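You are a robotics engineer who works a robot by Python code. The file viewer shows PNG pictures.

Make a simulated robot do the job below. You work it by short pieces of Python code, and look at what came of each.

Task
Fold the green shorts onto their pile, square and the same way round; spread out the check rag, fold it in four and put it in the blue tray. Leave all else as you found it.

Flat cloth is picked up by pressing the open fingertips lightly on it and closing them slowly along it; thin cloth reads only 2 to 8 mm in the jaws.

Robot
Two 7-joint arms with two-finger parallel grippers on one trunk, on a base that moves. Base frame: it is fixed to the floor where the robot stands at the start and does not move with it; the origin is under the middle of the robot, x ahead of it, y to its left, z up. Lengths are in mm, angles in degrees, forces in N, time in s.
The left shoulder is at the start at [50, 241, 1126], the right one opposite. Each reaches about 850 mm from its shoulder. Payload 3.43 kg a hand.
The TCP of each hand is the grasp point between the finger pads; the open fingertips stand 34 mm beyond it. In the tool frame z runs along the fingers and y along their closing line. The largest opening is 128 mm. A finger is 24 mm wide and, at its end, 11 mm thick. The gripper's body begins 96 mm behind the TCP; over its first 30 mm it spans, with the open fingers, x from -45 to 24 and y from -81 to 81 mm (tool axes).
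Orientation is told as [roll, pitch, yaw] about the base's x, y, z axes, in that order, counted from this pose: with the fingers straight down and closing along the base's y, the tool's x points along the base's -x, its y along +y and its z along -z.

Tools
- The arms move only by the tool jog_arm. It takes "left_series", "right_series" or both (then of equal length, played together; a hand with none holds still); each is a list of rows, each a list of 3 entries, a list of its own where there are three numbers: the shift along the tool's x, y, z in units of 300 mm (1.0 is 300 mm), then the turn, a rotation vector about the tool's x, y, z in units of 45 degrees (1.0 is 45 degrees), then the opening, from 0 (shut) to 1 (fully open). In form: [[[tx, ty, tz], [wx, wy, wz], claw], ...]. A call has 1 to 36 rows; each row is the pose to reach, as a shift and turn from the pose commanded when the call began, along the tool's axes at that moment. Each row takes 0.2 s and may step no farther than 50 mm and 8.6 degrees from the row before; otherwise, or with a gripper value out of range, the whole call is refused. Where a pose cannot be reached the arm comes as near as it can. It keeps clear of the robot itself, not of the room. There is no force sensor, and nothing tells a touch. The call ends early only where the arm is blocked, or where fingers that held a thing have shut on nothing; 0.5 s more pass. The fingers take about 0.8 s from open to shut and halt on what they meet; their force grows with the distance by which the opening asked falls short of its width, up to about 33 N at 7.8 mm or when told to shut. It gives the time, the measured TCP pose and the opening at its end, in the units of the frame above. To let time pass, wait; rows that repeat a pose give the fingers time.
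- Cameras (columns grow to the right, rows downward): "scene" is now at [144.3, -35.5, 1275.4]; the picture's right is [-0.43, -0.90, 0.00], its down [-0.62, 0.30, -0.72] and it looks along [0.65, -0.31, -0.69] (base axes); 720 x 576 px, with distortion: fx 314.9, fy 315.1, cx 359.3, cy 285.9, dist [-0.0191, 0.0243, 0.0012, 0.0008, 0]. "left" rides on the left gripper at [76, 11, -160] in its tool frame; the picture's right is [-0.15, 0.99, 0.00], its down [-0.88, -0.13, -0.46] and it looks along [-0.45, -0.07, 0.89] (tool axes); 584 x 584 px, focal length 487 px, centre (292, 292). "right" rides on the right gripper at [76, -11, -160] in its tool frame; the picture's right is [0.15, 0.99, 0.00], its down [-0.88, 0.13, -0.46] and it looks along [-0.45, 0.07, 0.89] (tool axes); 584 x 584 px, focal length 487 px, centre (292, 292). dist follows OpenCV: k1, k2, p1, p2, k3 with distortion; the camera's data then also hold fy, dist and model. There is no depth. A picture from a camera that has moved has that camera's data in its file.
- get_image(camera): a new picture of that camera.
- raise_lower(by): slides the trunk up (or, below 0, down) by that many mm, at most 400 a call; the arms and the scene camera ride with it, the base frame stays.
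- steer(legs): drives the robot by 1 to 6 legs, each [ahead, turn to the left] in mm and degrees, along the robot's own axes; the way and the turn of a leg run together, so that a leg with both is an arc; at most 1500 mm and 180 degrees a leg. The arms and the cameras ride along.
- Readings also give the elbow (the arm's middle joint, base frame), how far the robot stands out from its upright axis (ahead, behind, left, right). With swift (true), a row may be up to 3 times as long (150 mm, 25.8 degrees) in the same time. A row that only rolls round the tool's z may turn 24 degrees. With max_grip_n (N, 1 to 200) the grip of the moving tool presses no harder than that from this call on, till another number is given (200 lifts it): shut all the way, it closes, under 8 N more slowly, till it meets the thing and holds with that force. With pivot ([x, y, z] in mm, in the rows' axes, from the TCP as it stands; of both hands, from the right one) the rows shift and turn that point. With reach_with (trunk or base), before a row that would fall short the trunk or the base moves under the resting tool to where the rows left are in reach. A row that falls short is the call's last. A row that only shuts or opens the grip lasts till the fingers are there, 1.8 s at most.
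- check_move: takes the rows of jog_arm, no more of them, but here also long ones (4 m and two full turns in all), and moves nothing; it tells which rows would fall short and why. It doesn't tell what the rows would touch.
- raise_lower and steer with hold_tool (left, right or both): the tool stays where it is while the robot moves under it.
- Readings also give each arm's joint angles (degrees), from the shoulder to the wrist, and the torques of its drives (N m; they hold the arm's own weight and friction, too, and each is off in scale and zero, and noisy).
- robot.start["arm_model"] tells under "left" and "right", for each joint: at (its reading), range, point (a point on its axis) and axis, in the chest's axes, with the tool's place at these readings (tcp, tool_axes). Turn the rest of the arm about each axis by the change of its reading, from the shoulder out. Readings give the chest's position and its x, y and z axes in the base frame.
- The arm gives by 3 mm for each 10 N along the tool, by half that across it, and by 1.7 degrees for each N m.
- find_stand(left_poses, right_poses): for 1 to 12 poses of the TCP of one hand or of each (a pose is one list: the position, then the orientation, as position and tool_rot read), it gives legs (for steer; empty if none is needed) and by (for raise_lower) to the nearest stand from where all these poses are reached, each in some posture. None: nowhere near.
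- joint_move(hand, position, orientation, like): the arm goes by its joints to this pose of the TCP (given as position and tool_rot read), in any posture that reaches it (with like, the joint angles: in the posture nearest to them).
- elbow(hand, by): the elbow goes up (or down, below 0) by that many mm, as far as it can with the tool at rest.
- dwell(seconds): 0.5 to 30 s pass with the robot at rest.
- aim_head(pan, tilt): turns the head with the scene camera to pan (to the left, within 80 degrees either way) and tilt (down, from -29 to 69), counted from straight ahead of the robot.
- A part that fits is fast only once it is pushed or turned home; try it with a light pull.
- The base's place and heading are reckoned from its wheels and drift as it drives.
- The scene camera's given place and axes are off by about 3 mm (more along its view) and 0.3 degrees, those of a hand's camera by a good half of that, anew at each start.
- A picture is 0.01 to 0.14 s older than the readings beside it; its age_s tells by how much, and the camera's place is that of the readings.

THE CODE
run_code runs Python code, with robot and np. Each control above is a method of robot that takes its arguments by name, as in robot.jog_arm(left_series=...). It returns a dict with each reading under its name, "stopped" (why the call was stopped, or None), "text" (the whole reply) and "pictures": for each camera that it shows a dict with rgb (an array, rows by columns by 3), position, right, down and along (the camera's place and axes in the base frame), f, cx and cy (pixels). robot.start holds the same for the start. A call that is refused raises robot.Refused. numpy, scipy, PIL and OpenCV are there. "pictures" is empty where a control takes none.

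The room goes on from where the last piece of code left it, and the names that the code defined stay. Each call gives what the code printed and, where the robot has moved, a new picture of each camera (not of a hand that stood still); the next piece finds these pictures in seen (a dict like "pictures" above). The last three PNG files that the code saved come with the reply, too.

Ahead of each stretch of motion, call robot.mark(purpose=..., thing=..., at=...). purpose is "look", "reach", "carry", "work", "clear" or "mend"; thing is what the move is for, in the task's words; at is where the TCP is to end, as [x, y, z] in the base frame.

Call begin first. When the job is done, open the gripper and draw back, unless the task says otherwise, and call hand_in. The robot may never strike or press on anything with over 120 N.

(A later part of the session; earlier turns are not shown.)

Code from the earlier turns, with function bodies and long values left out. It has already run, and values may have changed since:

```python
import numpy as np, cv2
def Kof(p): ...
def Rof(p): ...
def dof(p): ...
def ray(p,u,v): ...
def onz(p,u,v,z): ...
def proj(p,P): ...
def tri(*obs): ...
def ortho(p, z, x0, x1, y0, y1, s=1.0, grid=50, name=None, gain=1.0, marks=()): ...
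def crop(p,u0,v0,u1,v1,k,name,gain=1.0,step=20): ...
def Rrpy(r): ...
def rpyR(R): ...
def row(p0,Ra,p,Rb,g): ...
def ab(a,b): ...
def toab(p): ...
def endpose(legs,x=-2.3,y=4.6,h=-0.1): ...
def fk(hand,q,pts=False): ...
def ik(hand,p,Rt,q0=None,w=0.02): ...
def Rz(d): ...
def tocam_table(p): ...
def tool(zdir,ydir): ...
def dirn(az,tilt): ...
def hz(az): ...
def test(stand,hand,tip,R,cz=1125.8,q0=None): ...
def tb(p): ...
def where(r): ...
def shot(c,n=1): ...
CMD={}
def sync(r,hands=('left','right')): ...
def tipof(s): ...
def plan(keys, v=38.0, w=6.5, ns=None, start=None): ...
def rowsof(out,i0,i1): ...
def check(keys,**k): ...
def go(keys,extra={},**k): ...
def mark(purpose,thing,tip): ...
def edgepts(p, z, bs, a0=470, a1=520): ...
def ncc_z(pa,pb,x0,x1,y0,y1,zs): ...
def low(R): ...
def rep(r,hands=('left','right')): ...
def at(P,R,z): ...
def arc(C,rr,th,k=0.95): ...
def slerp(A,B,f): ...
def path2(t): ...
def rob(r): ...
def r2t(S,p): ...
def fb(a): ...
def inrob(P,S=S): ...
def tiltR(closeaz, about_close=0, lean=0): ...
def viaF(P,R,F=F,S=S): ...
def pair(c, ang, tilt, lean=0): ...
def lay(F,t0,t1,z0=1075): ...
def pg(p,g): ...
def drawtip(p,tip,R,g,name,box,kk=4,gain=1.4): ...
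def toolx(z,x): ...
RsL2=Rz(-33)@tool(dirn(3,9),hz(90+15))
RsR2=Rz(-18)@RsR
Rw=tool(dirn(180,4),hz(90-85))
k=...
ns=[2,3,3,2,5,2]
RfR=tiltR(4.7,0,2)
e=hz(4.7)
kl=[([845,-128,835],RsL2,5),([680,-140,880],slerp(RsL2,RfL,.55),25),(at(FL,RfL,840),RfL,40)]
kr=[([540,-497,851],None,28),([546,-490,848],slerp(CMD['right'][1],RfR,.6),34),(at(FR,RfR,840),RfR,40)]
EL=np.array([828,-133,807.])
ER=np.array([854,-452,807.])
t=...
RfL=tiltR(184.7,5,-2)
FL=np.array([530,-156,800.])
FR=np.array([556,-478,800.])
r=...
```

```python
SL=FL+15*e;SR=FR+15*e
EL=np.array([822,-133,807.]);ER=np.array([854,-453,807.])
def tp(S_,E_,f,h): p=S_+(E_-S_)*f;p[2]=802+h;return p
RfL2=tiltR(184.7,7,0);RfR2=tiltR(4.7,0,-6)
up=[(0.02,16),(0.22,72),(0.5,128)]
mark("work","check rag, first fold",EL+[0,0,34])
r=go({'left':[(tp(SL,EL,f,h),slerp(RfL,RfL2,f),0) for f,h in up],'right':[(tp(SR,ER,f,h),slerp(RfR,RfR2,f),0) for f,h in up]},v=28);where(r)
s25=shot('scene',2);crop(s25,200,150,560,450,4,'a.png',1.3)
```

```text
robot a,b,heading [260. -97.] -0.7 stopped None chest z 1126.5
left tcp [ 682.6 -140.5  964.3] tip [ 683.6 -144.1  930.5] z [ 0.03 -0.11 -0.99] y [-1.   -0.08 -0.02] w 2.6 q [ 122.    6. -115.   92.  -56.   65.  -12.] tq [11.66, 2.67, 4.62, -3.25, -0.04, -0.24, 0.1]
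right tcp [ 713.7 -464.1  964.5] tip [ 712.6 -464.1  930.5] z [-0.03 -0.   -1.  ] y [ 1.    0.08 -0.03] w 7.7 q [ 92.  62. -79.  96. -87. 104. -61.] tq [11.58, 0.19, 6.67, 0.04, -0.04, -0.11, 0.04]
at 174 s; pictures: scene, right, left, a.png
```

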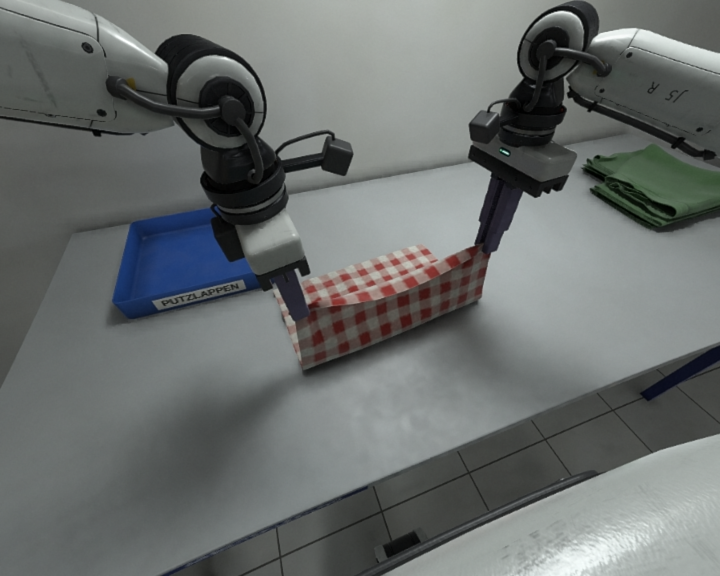

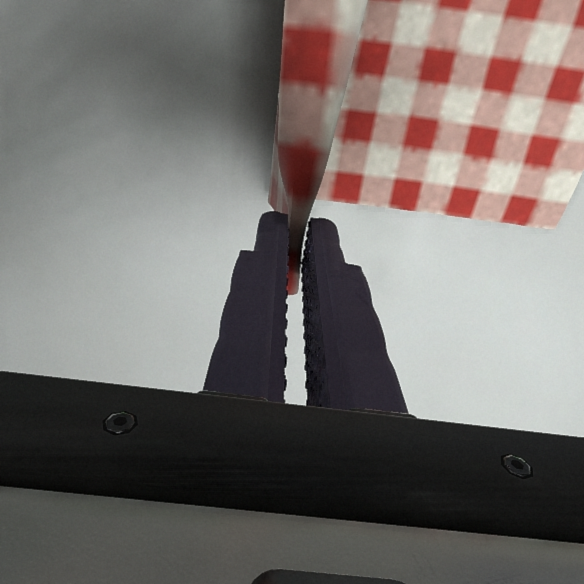

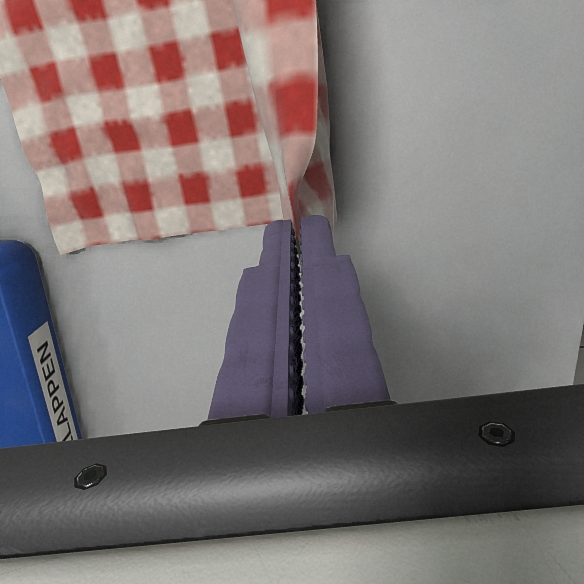

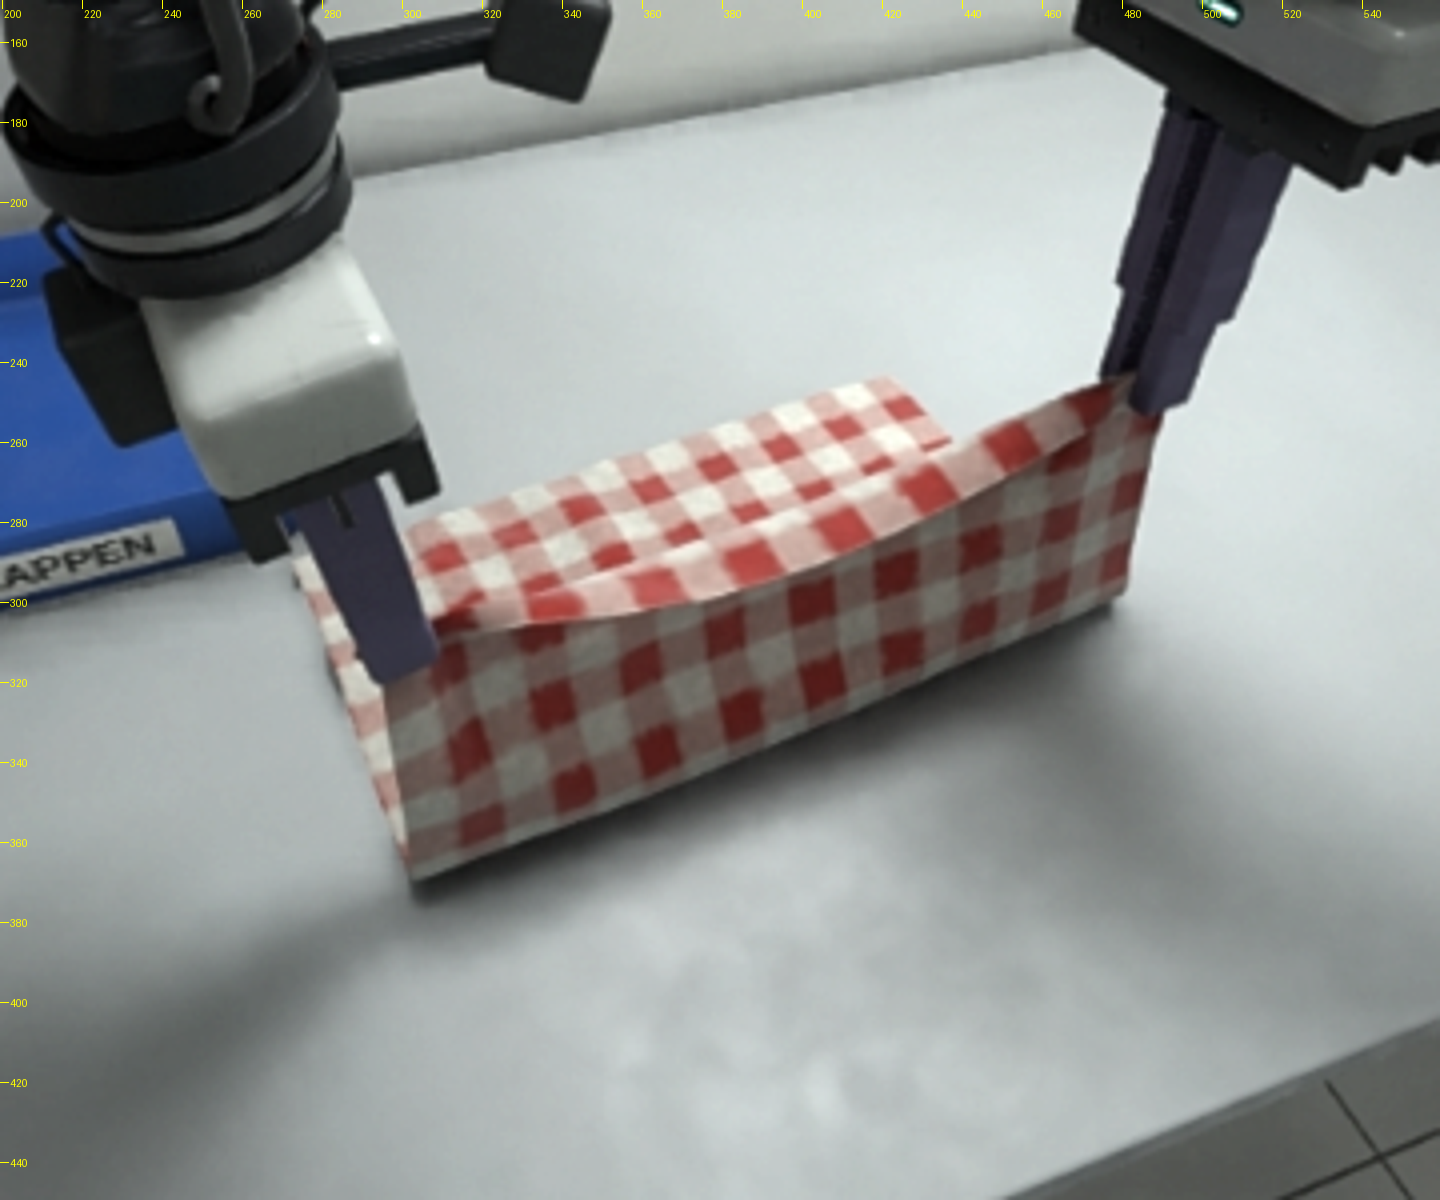

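```python
import inspect
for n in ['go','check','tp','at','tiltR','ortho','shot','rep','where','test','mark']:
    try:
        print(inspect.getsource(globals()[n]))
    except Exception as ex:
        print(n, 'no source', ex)
print(SL,SR,EL,ER)
print(CMD)
for R in (RfL,RfL2,RfR,RfR2): print(np.round(R,2))
p=shot('scene',3)
from PIL import Image
Image.fromarray(np.clip(p['rgb'],0,255).astype(np.uint8)).resize((1440,1152)).save('a.png')
```

```text
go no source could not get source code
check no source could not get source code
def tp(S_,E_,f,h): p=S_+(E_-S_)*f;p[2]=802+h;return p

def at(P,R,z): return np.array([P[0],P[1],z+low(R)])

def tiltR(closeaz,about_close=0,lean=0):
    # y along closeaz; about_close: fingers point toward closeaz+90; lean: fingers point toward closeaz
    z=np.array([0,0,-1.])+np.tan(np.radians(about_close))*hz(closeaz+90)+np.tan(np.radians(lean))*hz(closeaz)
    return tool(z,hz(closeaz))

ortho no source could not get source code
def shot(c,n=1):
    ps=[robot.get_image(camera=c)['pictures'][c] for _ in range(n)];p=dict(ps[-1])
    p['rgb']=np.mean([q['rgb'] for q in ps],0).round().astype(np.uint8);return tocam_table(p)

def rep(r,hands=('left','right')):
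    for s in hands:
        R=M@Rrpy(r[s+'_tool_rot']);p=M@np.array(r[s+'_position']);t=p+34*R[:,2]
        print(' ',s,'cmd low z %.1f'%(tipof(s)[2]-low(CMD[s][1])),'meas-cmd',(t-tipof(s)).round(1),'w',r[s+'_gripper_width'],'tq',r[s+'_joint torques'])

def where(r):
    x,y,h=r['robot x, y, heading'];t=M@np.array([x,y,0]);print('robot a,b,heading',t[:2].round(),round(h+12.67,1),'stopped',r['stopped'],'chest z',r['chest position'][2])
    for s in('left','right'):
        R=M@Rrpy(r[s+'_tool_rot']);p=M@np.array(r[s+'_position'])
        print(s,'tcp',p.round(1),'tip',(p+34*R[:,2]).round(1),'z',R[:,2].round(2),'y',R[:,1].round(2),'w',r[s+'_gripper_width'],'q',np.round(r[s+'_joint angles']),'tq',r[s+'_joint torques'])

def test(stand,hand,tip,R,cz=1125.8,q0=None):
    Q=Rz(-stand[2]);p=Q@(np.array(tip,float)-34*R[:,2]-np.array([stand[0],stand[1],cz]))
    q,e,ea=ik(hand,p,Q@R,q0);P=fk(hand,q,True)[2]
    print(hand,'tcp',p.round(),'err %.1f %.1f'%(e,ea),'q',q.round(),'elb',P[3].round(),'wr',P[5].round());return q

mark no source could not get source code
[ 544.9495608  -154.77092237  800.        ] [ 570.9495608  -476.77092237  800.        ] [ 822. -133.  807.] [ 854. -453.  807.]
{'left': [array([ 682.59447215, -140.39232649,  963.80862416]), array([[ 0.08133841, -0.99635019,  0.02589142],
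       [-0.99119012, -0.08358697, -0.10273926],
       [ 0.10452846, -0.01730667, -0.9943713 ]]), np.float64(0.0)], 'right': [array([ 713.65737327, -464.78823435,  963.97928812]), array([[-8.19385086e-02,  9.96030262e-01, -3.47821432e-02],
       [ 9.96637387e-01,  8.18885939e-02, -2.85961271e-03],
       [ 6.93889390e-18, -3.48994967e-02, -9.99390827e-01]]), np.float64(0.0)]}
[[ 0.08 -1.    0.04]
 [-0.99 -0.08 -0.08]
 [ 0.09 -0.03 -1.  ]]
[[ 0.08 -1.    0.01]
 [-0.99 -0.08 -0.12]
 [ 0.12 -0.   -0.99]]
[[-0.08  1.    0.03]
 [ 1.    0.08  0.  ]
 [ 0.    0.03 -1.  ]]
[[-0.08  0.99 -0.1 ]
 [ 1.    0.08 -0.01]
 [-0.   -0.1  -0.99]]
at 174 s; pictures: a.png
```

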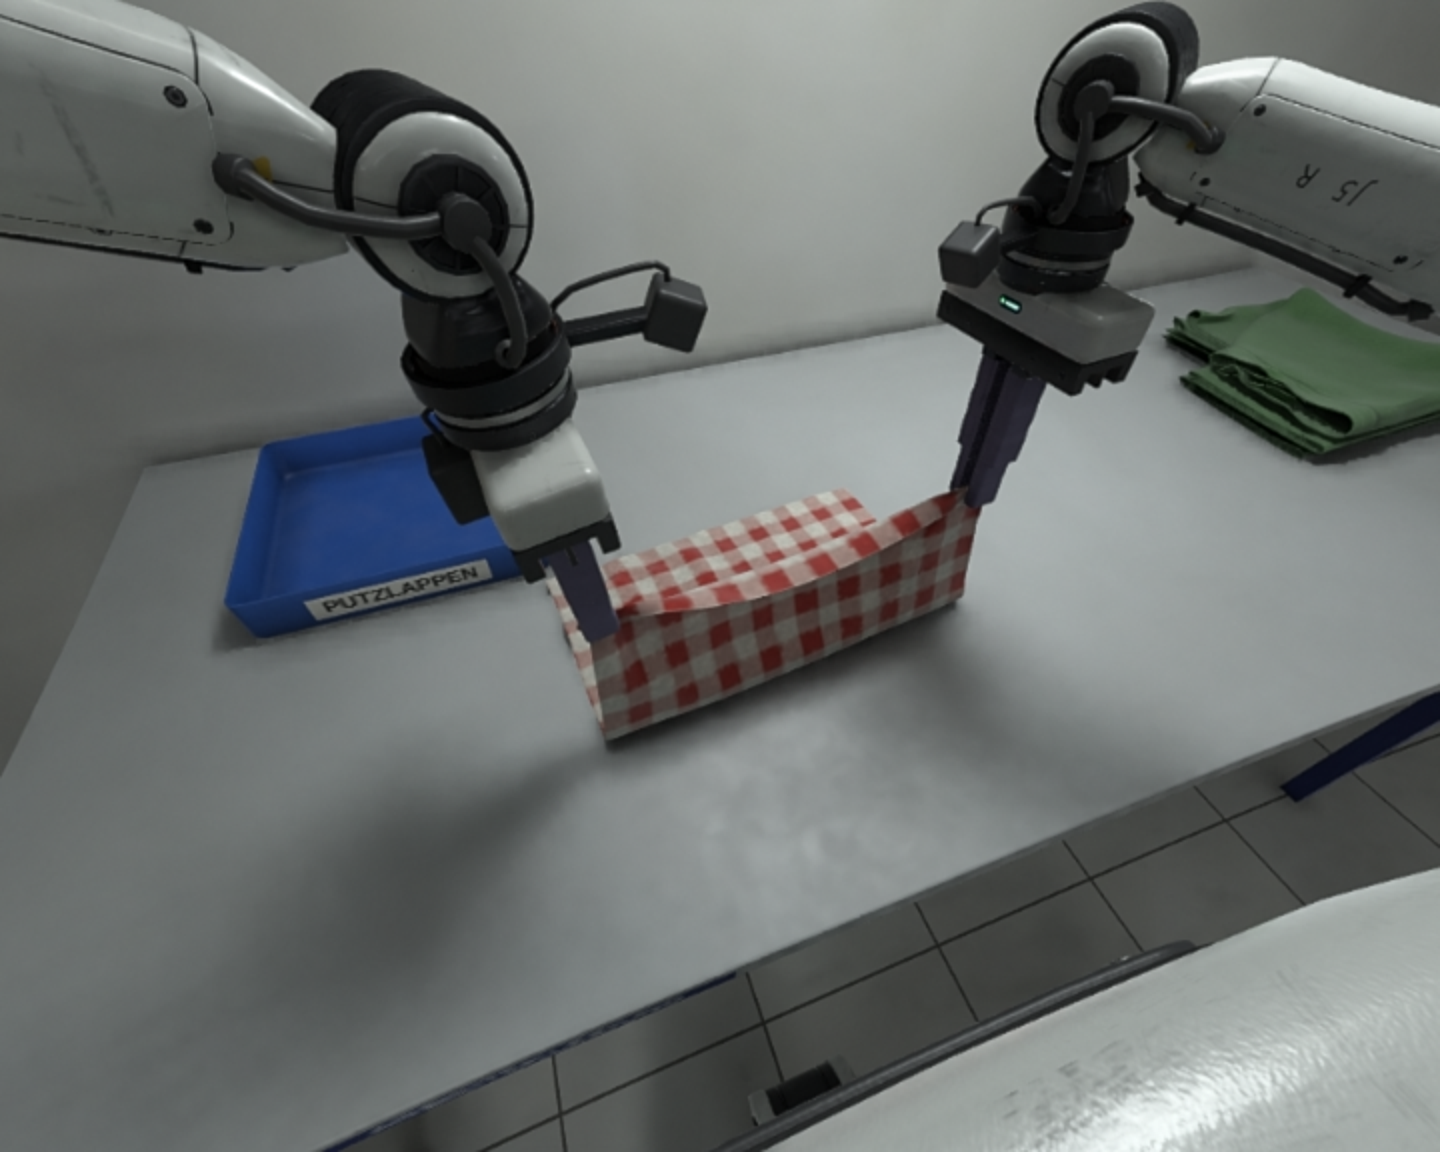

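```python
mark('work','check rag',EL)
keys={'left':[(tp(SL,EL,0.75,78),slerp(RfL,RfL2,0.75),0),(tp(SL,EL,0.93,24),slerp(RfL,RfL2,0.93),0)],
      'right':[(tp(SR,ER,0.75,78),slerp(RfR,RfR2,0.75),0),(tp(SR,ER,0.93,24),slerp(RfR,RfR2,0.93),0)]}
print(keys['left'][1][0],keys['right'][1][0])
t=check(keys,ns=[4,4]);print(t[:300])
if 'every row' in t:
    r=go(keys,ns=[4,4]);where(r)
    p=shot('scene',3)
    ortho(p,803,600,950,-560,-40,2.2,50,'a.png',1.3)
    crop(p,220,200,520,400,4,'b.png',1.3,20)
```

```text
[ 802.60646926 -134.52396457  826.        ] [ 834.18646926 -454.66396457  826.        ]
8 rows: every row is in reach
every row is in reach
robot a,b,heading [260. -97.] -0.7 stopped None chest z 1126.0
left tcp [ 801.8 -130.3  860.1] tip [ 802.3 -134.2  826.3] z [ 0.01 -0.12 -0.99] y [-1.   -0.08 -0.01] w 2.6 q [ 102.   -1. -120.   60.  -59.   65.  -33.] tq [14.67, 2.07, 4.03, -2.62, -0.01, -0.21, 0.04]
right tcp [ 837.3 -453.6  860.3] tip [ 834.2 -454.   826.4] z [-0.09 -0.01 -1.  ] y [ 0.99  0.08 -0.09] w 7.7 q [ 85.  37. -86.  53. -93.  94. -79.] tq [15.33, 1.01, 5.03, 0.45, -0.04, -0.06, 0.03]
at 177 s; pictures: scene, right, left, a.png, b.png
```

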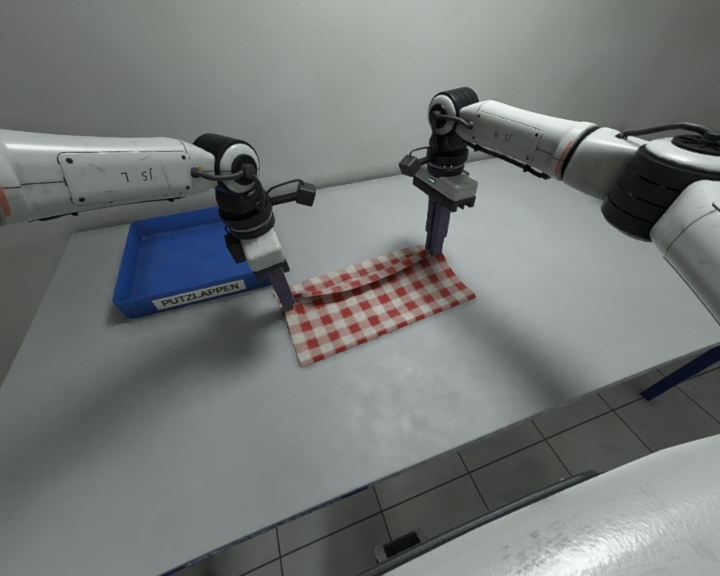

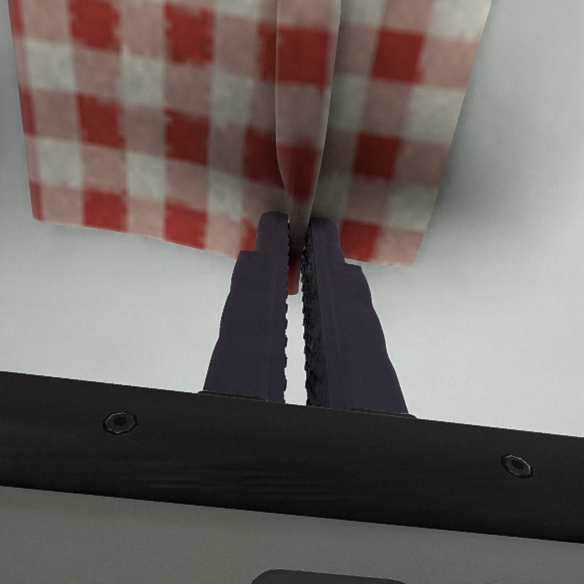

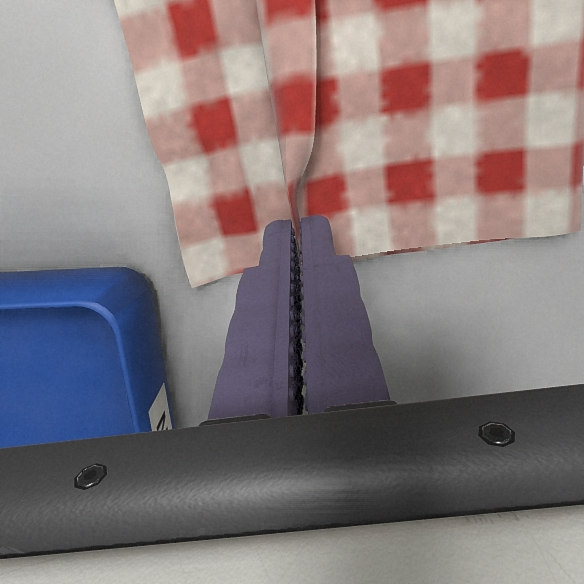

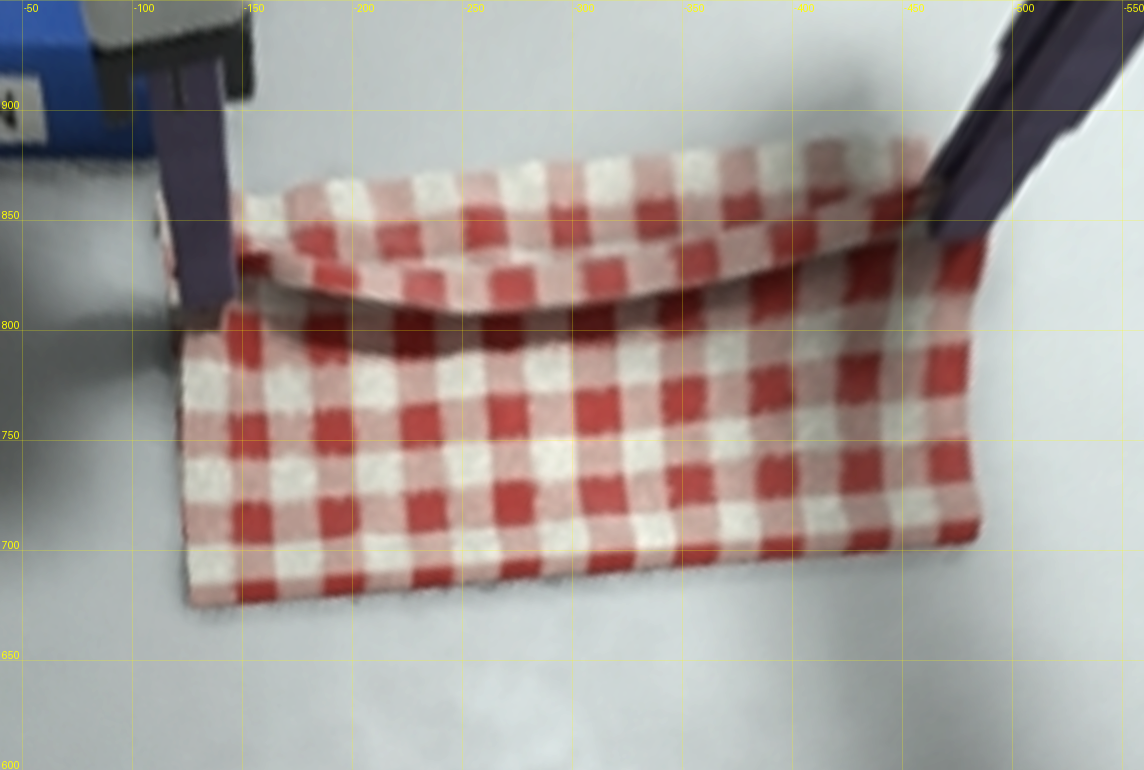

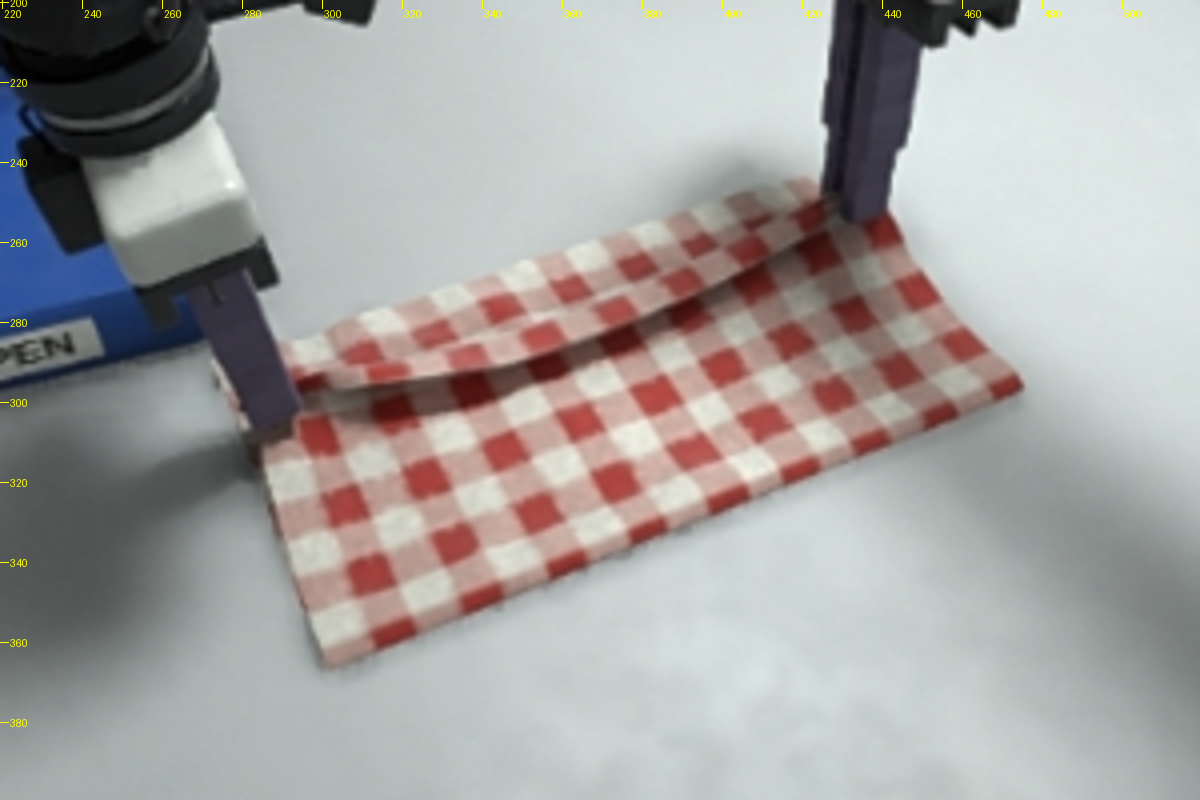

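```python
EL=np.array([823,-132.,807.5]);ER=np.array([854,-452.5,807.5])
keys={'left':[(EL,RfL2,0)],'right':[(ER,RfR2,0)]}
t=check(keys,ns=[3]);print(t[:300])
if 'every row' in t:
    r=go(keys,ns=[3]);where(r);rep(r)
    p=shot('scene',3)
    ortho(p,803,600,950,-560,-40,2.2,50,'a.png',1.3)
    crop(p,220,200,520,400,4,'b.png',1.3,20)
```

```text
3 rows: every row is in reach
every row is in reach
robot a,b,heading [260. -97.] -0.7 stopped None chest z 1126.0
left tcp [ 822.5 -127.8  842.2] tip [ 823.  -131.8  808.4] z [ 0.01 -0.12 -0.99] y [-1.   -0.08 -0.01] w 2.6 q [  98.   -3. -120.   52.  -59.   67.  -38.] tq [15.43, 1.7, 3.92, -2.63, -0.05, -0.24, 0.04]
right tcp [ 856.9 -452.1  841.5] tip [ 853.5 -452.3  807.7] z [-0.1  -0.01 -0.99] y [ 0.99  0.08 -0.1 ] w 7.7 q [ 84.  30. -86.  40. -93.  92. -85.] tq [16.49, 0.78, 4.06, 0.66, 0.04, -0.05, 0.04]
  left cmd low z 806.0 meas-cmd [-0.   0.2  0.9] w 2.6 tq [15.43, 1.7, 3.92, -2.63, -0.05, -0.24, 0.04]
  right cmd low z 807.5 meas-cmd [-0.5  0.2  0.2] w 7.7 tq [16.49, 0.78, 4.06, 0.66, 0.04, -0.05, 0.04]
at 178 s; pictures: scene, right, left, a.png, b.png
```

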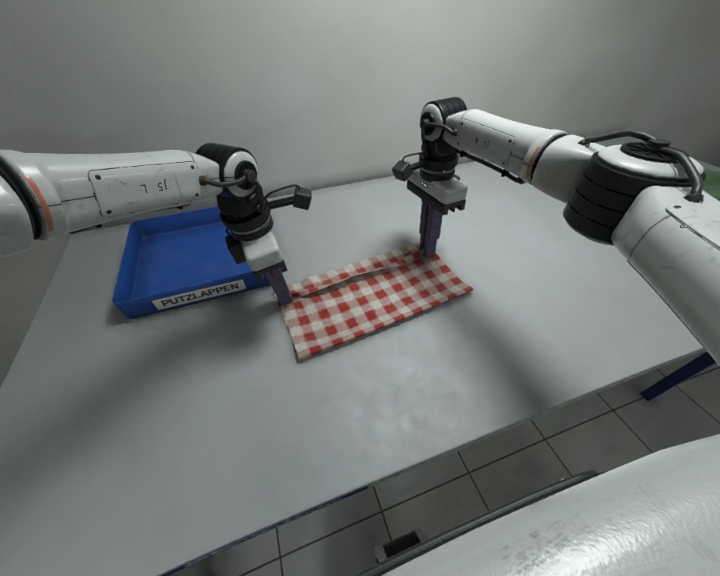

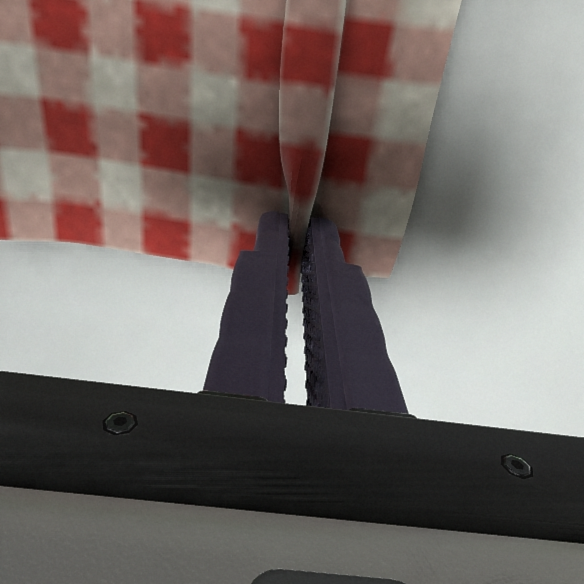

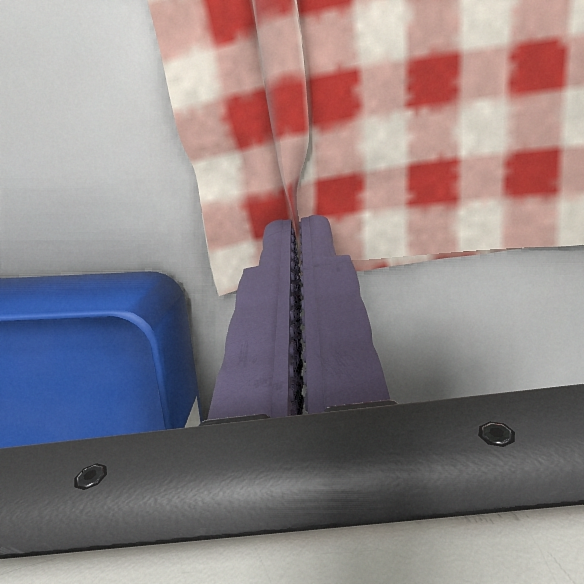

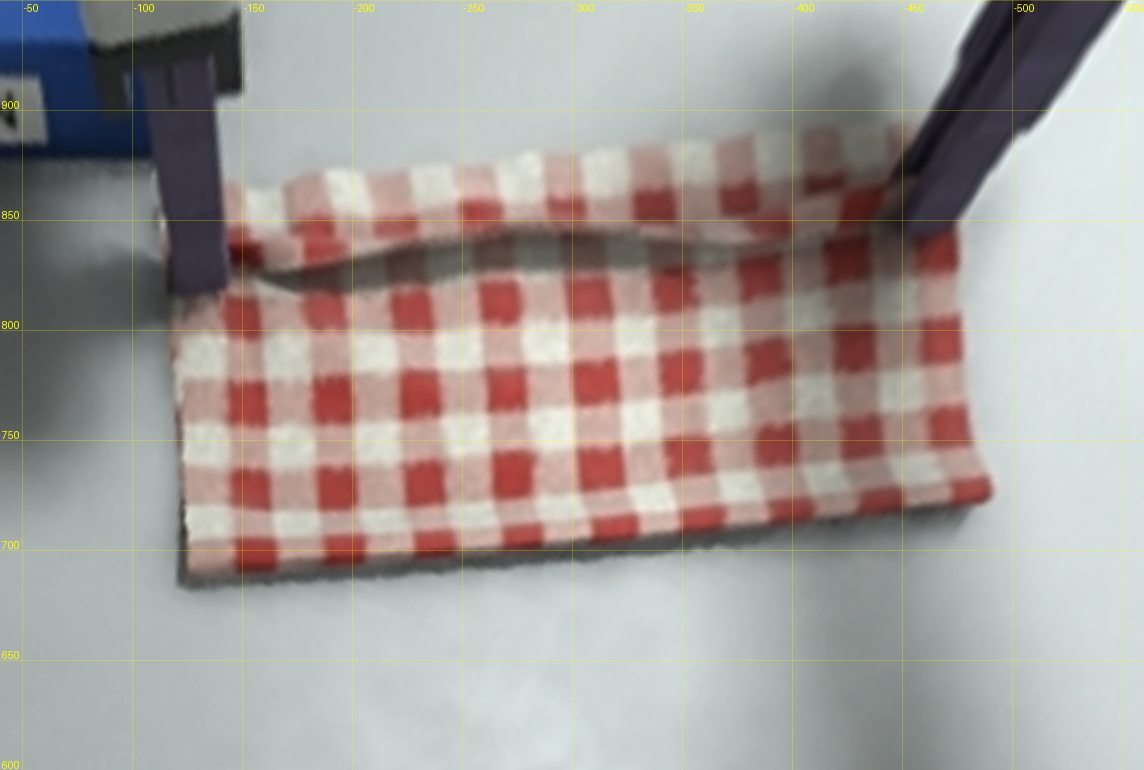

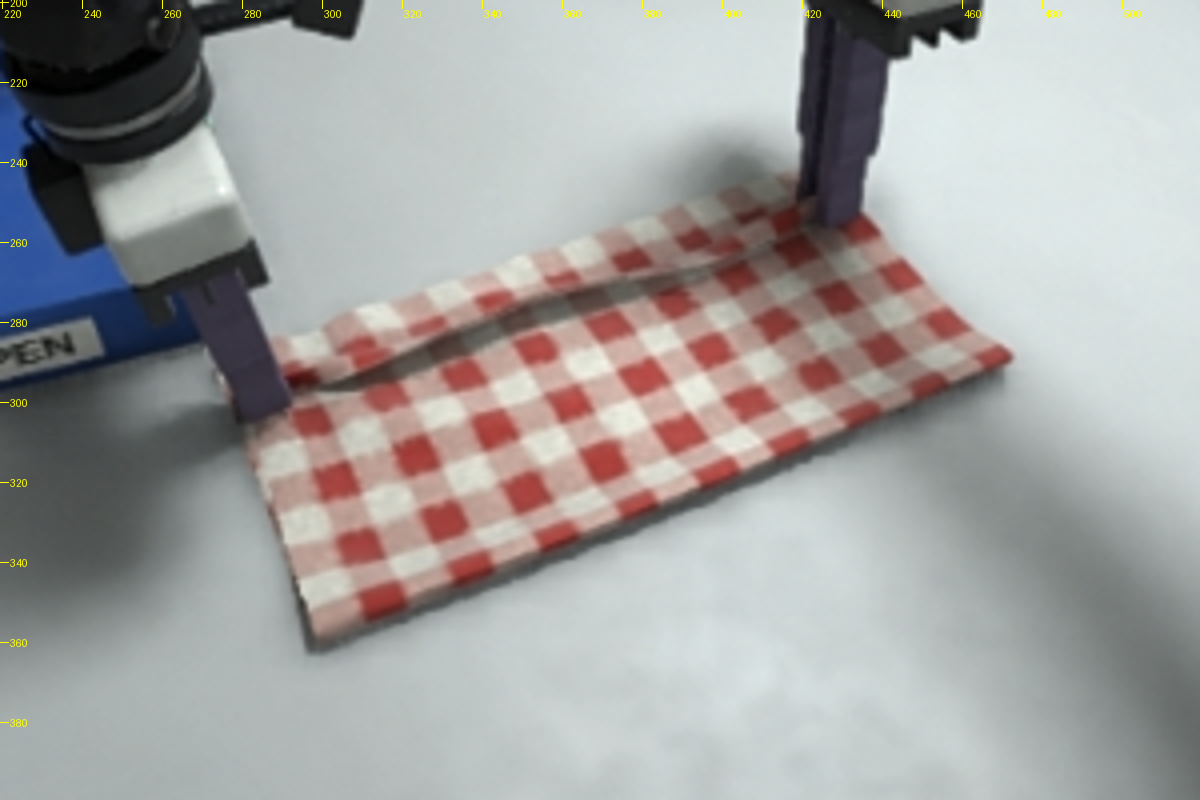

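```python
RL3=tiltR(184.7,12,0)
keys={'left':[(EL+[10,-1,2],RfL2,18),(EL+[27,-7,11],RL3,20),(EL+[28,-8,32],RL3,22),(EL+[10,0,85],RL3,30)],
      'right':[(ER+[13,1,2],RfR2,28),(ER+[34,3,11],RfR2,30),(ER+[36,3,32],RfR2,30),(ER+[15,3,85],RfR2,36)]}
t=check(keys,ns=[3,3,1,2]);print(t[:600])
if 'every row' in t:
    mark('clear','check rag',EL+[10,0,85])
    r=go(keys,ns=[3,3,1,2]);where(r)
    p=shot('scene',3)
    ortho(p,803,600,950,-560,-40,2.2,50,'a.png',1.3)
    crop(p,220,200,520,400,4,'b.png',1.3,20)
```

```text
9 rows: right hand would fall short: row 5, 6, 7, 8 (row 5: the arm is stretched; short by 4.0 mm and 0.0 degrees; another posture of the arm reaches the last pose; with reach_with the robot looks for a place from which the rows are in reach)
right hand would fall short: row 5, 6, 7, 8 (row 5: the arm is stretched; short by 4.0 mm and 0.0 degrees; another posture of the arm reaches the last pose; with reach_with the robot looks for a place from which the rows are in reach)
at 178 s; pictures: scene
```

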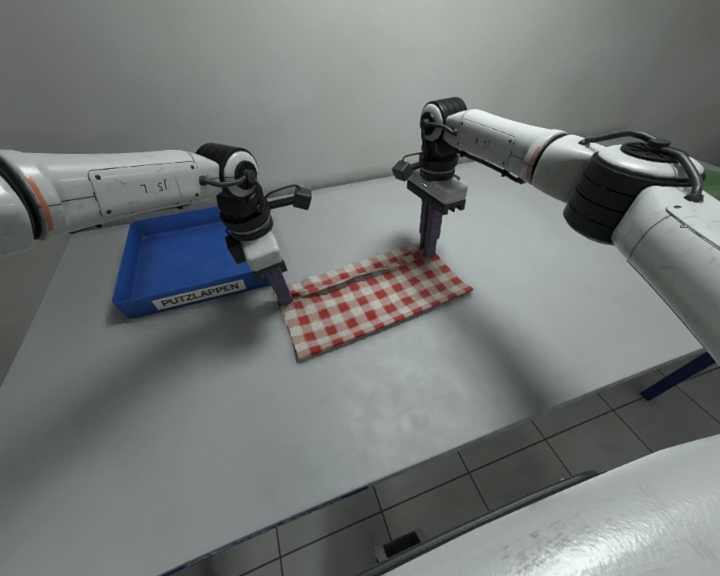

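```python
RR3=tiltR(4.7,0,2)
keys={'left':[(EL+[10,-1,2],RfL2,18),(EL+[27,-7,11],RL3,20),(EL+[28,-8,32],RL3,22),(EL+[10,0,85],RL3,30)],
      'right':[(ER+[13,1,2],slerp(RfR2,RR3,0.4),28),(ER+[34,3,11],RR3,30),(ER+[36,3,32],RR3,30),(ER+[15,3,85],RR3,36)]}
t=check(keys,ns=[3,3,1,2]);print(t[:600])
if 'every row' in t:
    mark('clear','check rag',EL+[10,0,85])
    r=go(keys,ns=[3,3,1,2]);where(r)
    p=shot('scene',3)
    ortho(p,803,600,950,-560,-40,2.2,50,'a.png',1.3)
    crop(p,220,200,520,400,4,'b.png',1.3,20)
```

```text
9 rows: every row is in reach
every row is in reach
robot a,b,heading [260. -97.] -0.7 stopped None chest z 1125.9
left tcp [ 832.8 -124.7  926.7] tip [ 833.5 -131.7  893.4] z [ 0.02 -0.21 -0.98] y [-1.   -0.08 -0.  ] w 30.1 q [ 105.    1. -114.   53.  -56.   72.  -40.] tq [14.66, 0.99, 4.89, -2.78, 0.26, -0.11, -0.05]
right tcp [ 867.7 -449.8  926.7] tip [ 868.9 -449.9  892.7] z [ 0.04 -0.   -1.  ] y [1.   0.08 0.03] w 35.8 q [ 91.  37. -84.  53. -94.  94. -79.] tq [15.58, -0.76, 5.19, 0.3, 0.15, 0.02, -0.03]
at 180 s; pictures: scene, right, left, a.png, b.png
```

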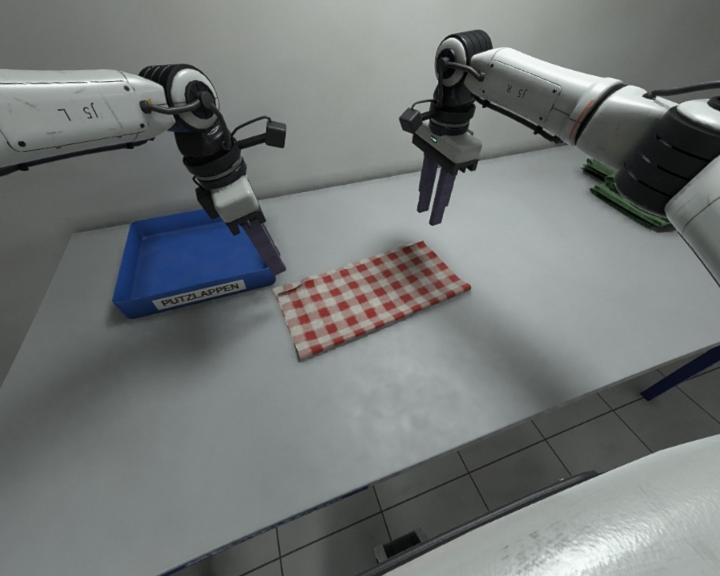

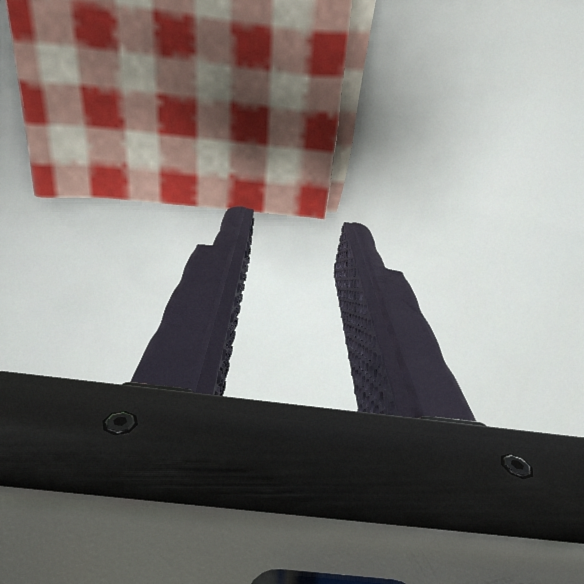

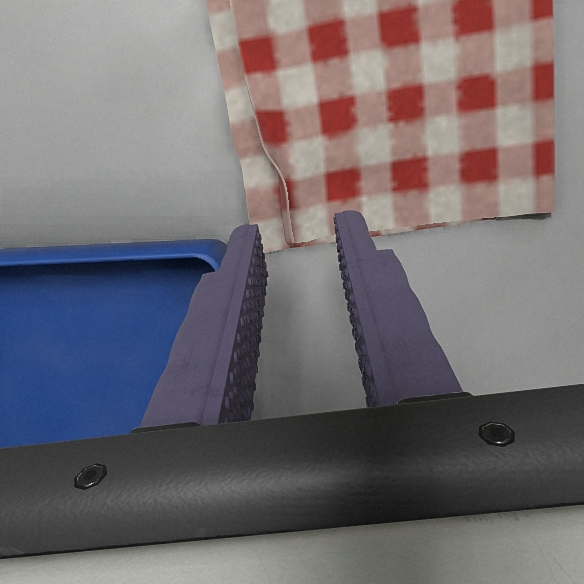

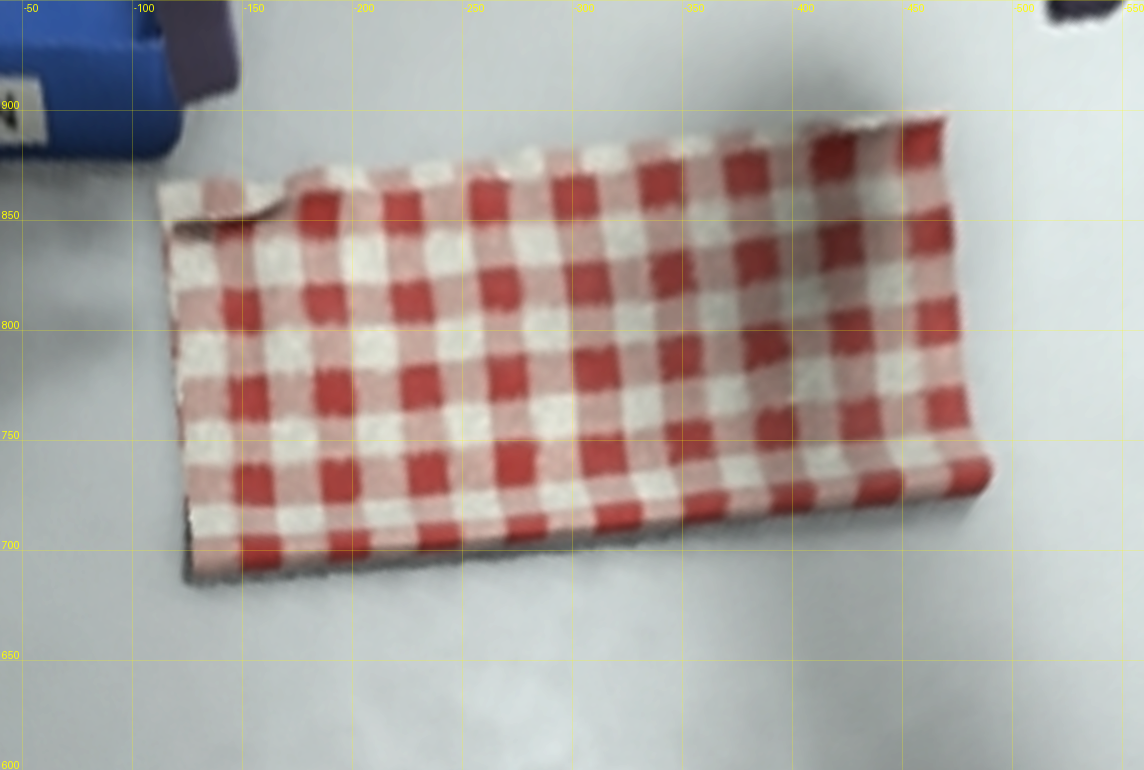

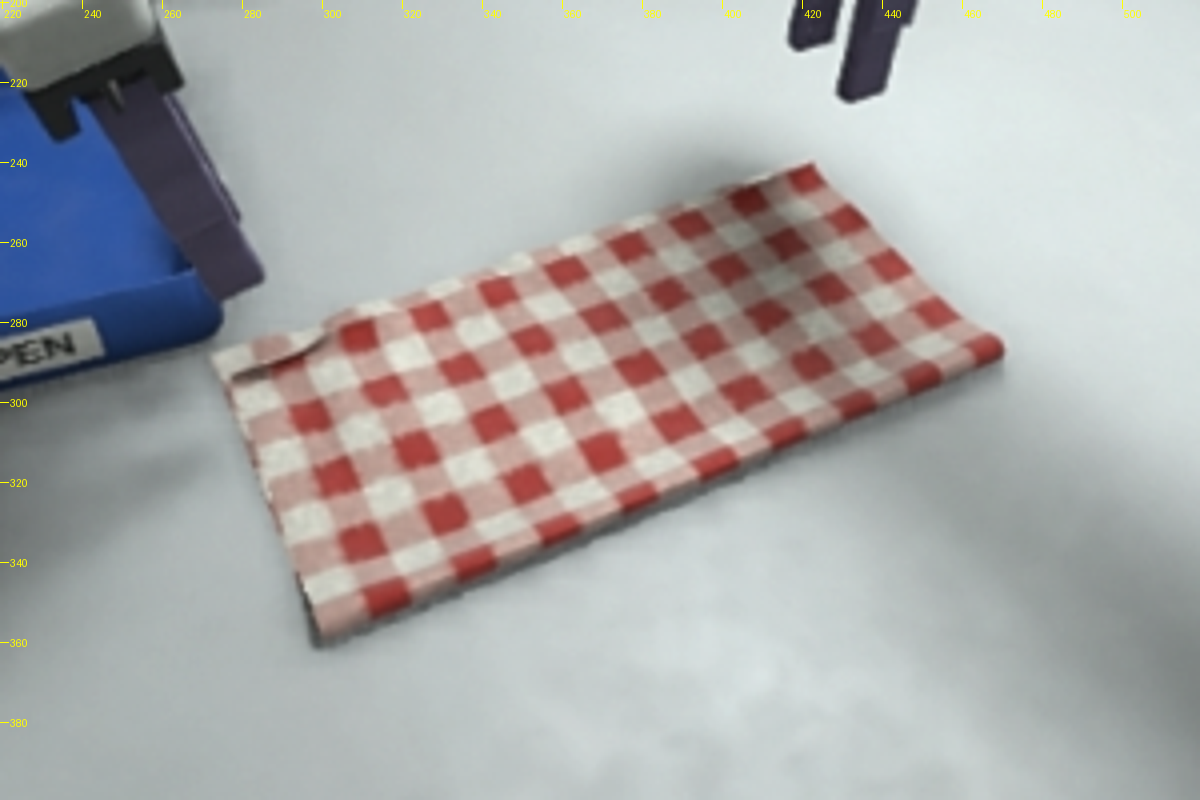

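```python
pl=shot('left',4);pr=shot('right',4);p=shot('scene',5)
crop(pl,180,0,420,280,4,'a.png',1.3,20)
crop(p,260,265,330,315,14,'b.png',1.3,10)
ortho(pl,803,660,900,-280,-80,4,20,'c.png',1.3)
print(pl['position'],p['position'])
```

```text
[ 824.77969747 -165.93727923 1098.6       ] [ 403.0233704  -126.79011361 1270.7       ]
at 180 s; pictures: a.png, b.png, c.png
```

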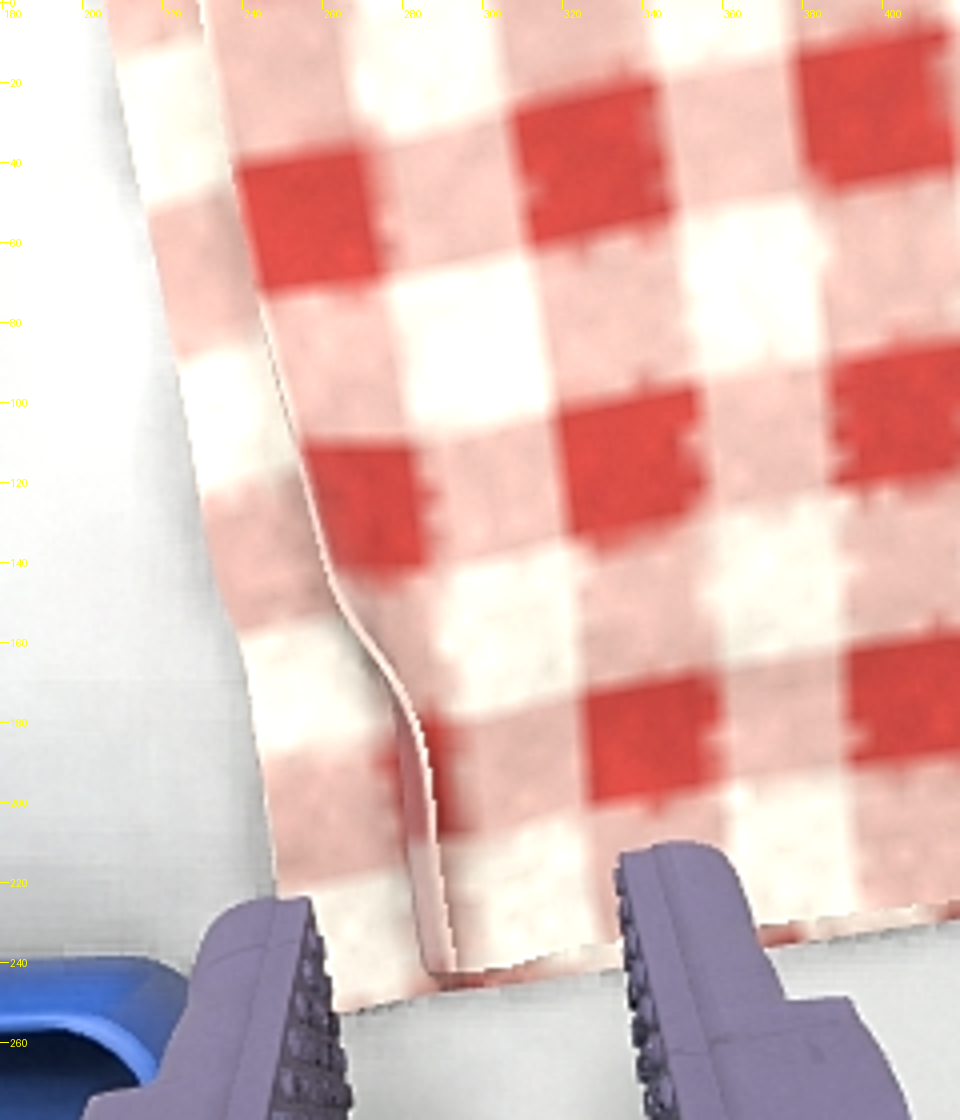

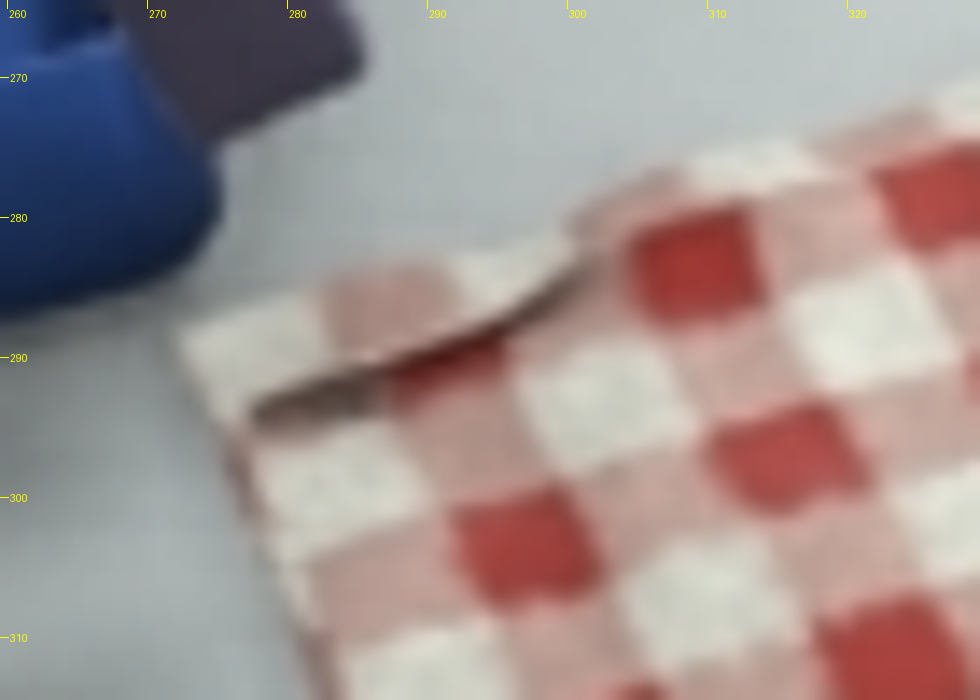

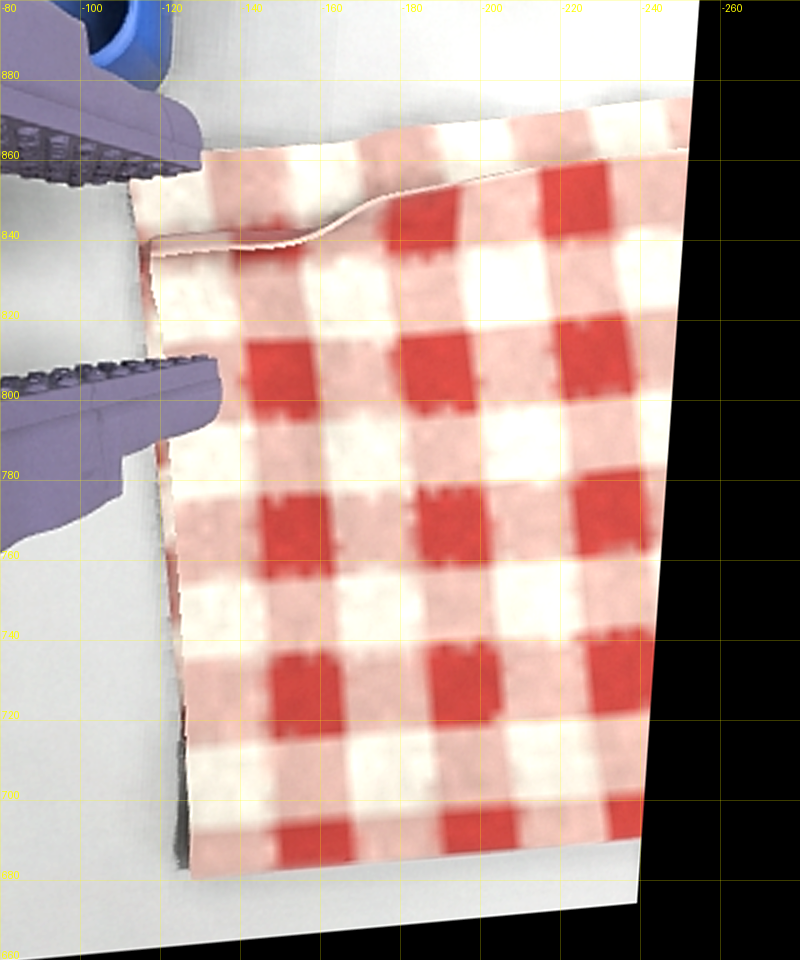

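```python
ortho(pr,803,680,920,-520,-300,4,20,'a.png',1.2)
S=(260,-97,-0.7)
qL=np.array(r['left_joint angles']);qR=np.array(r['right_joint angles'])
print('right pinch')
for az in (94.3,-85.7):
    for lean in (3,):
        R=tiltR(az,0,lean if az<0 else -lean)
        q=test(S,'right',[778,-135,800],R,q0=qR)
        R=tiltR(az,0,35 if az>0 else -35)
        q=test(S,'right',[812,-450,810],R,q0=q)
print('left')
for az in (94.5,274.5):
    s=-1 if az<180 else 1
    q=test(S,'left',[720,100,960],tiltR(az,s*15,0),q0=qL)
    q=test(S,'left',[790,-305,803],tiltR(az,s*20,0),q0=q)
    q=test(S,'left',[1020,80,820],tiltR(az,s*32,0),q0=q)
```

```text
right pinch
right tcp [ 518.  -30. -292.] err 0.0 0.0 q [  84.    9.  -91.   71.  -97.   88. -123.] elb [ 357. -271.  -33.] wr [517. -18. -56.]
right tcp [ 558. -366. -288.] err 18.2 11.9 q [  56.   49.  -42.   63.  -90.   93. -169.] elb [ 237. -465. -106.] wr [ 536. -467.  -76.]
right tcp [ 518.  -30. -292.] err 0.0 0.0 q [  79.    9.  -83.   71. -104.   94.   56.] elb [ 354. -270.  -59.] wr [517. -18. -56.]
right tcp [ 558. -366. -288.] err 0.0 0.0 q [ 69.  43. -58.  39. -79.  96. -12.] elb [ 276. -440.  -77.] wr [ 570. -501.  -95.]
left
left tcp [ 449.  202. -133.] err 0.0 0.0 q [ 126.   47. -114.  117.  -81.   77. -109.] elb [237. 454. 127.] wr [388. 196.  95.]
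left tcp [ 521. -203. -291.] err 15.9 7.0 q [  79.  -20.  -90.   54. -120.   77.  -98.] elb [329. 116. -53.] wr [ 428. -167.  -72.]
left tcp [ 740.  185. -277.] err 0.0 0.0 q [  81.   17.  -88.   47. -117.   59. -137.] elb [350. 310. -44.] wr [615. 173. -77.]
left tcp [ 449.  202. -133.] err 0.0 0.0 q [ 147.   34. -141.  117.  -67.   57.   65.] elb [206. 405. 212.] wr [388. 196.  95.]
left tcp [ 521. -203. -291.] err 15.9 7.0 q [  79.  -20.  -90.   54. -120.   77.   82.] elb [329. 116. -53.] wr [ 428. -167.  -72.]
left tcp [ 740.  185. -277.] err 0.0 0.0 q [  81.   17.  -88.   47. -117.   59.   43.] elb [350. 310. -44.] wr [615. 173. -77.]
at 180 s; pictures: a.png
```

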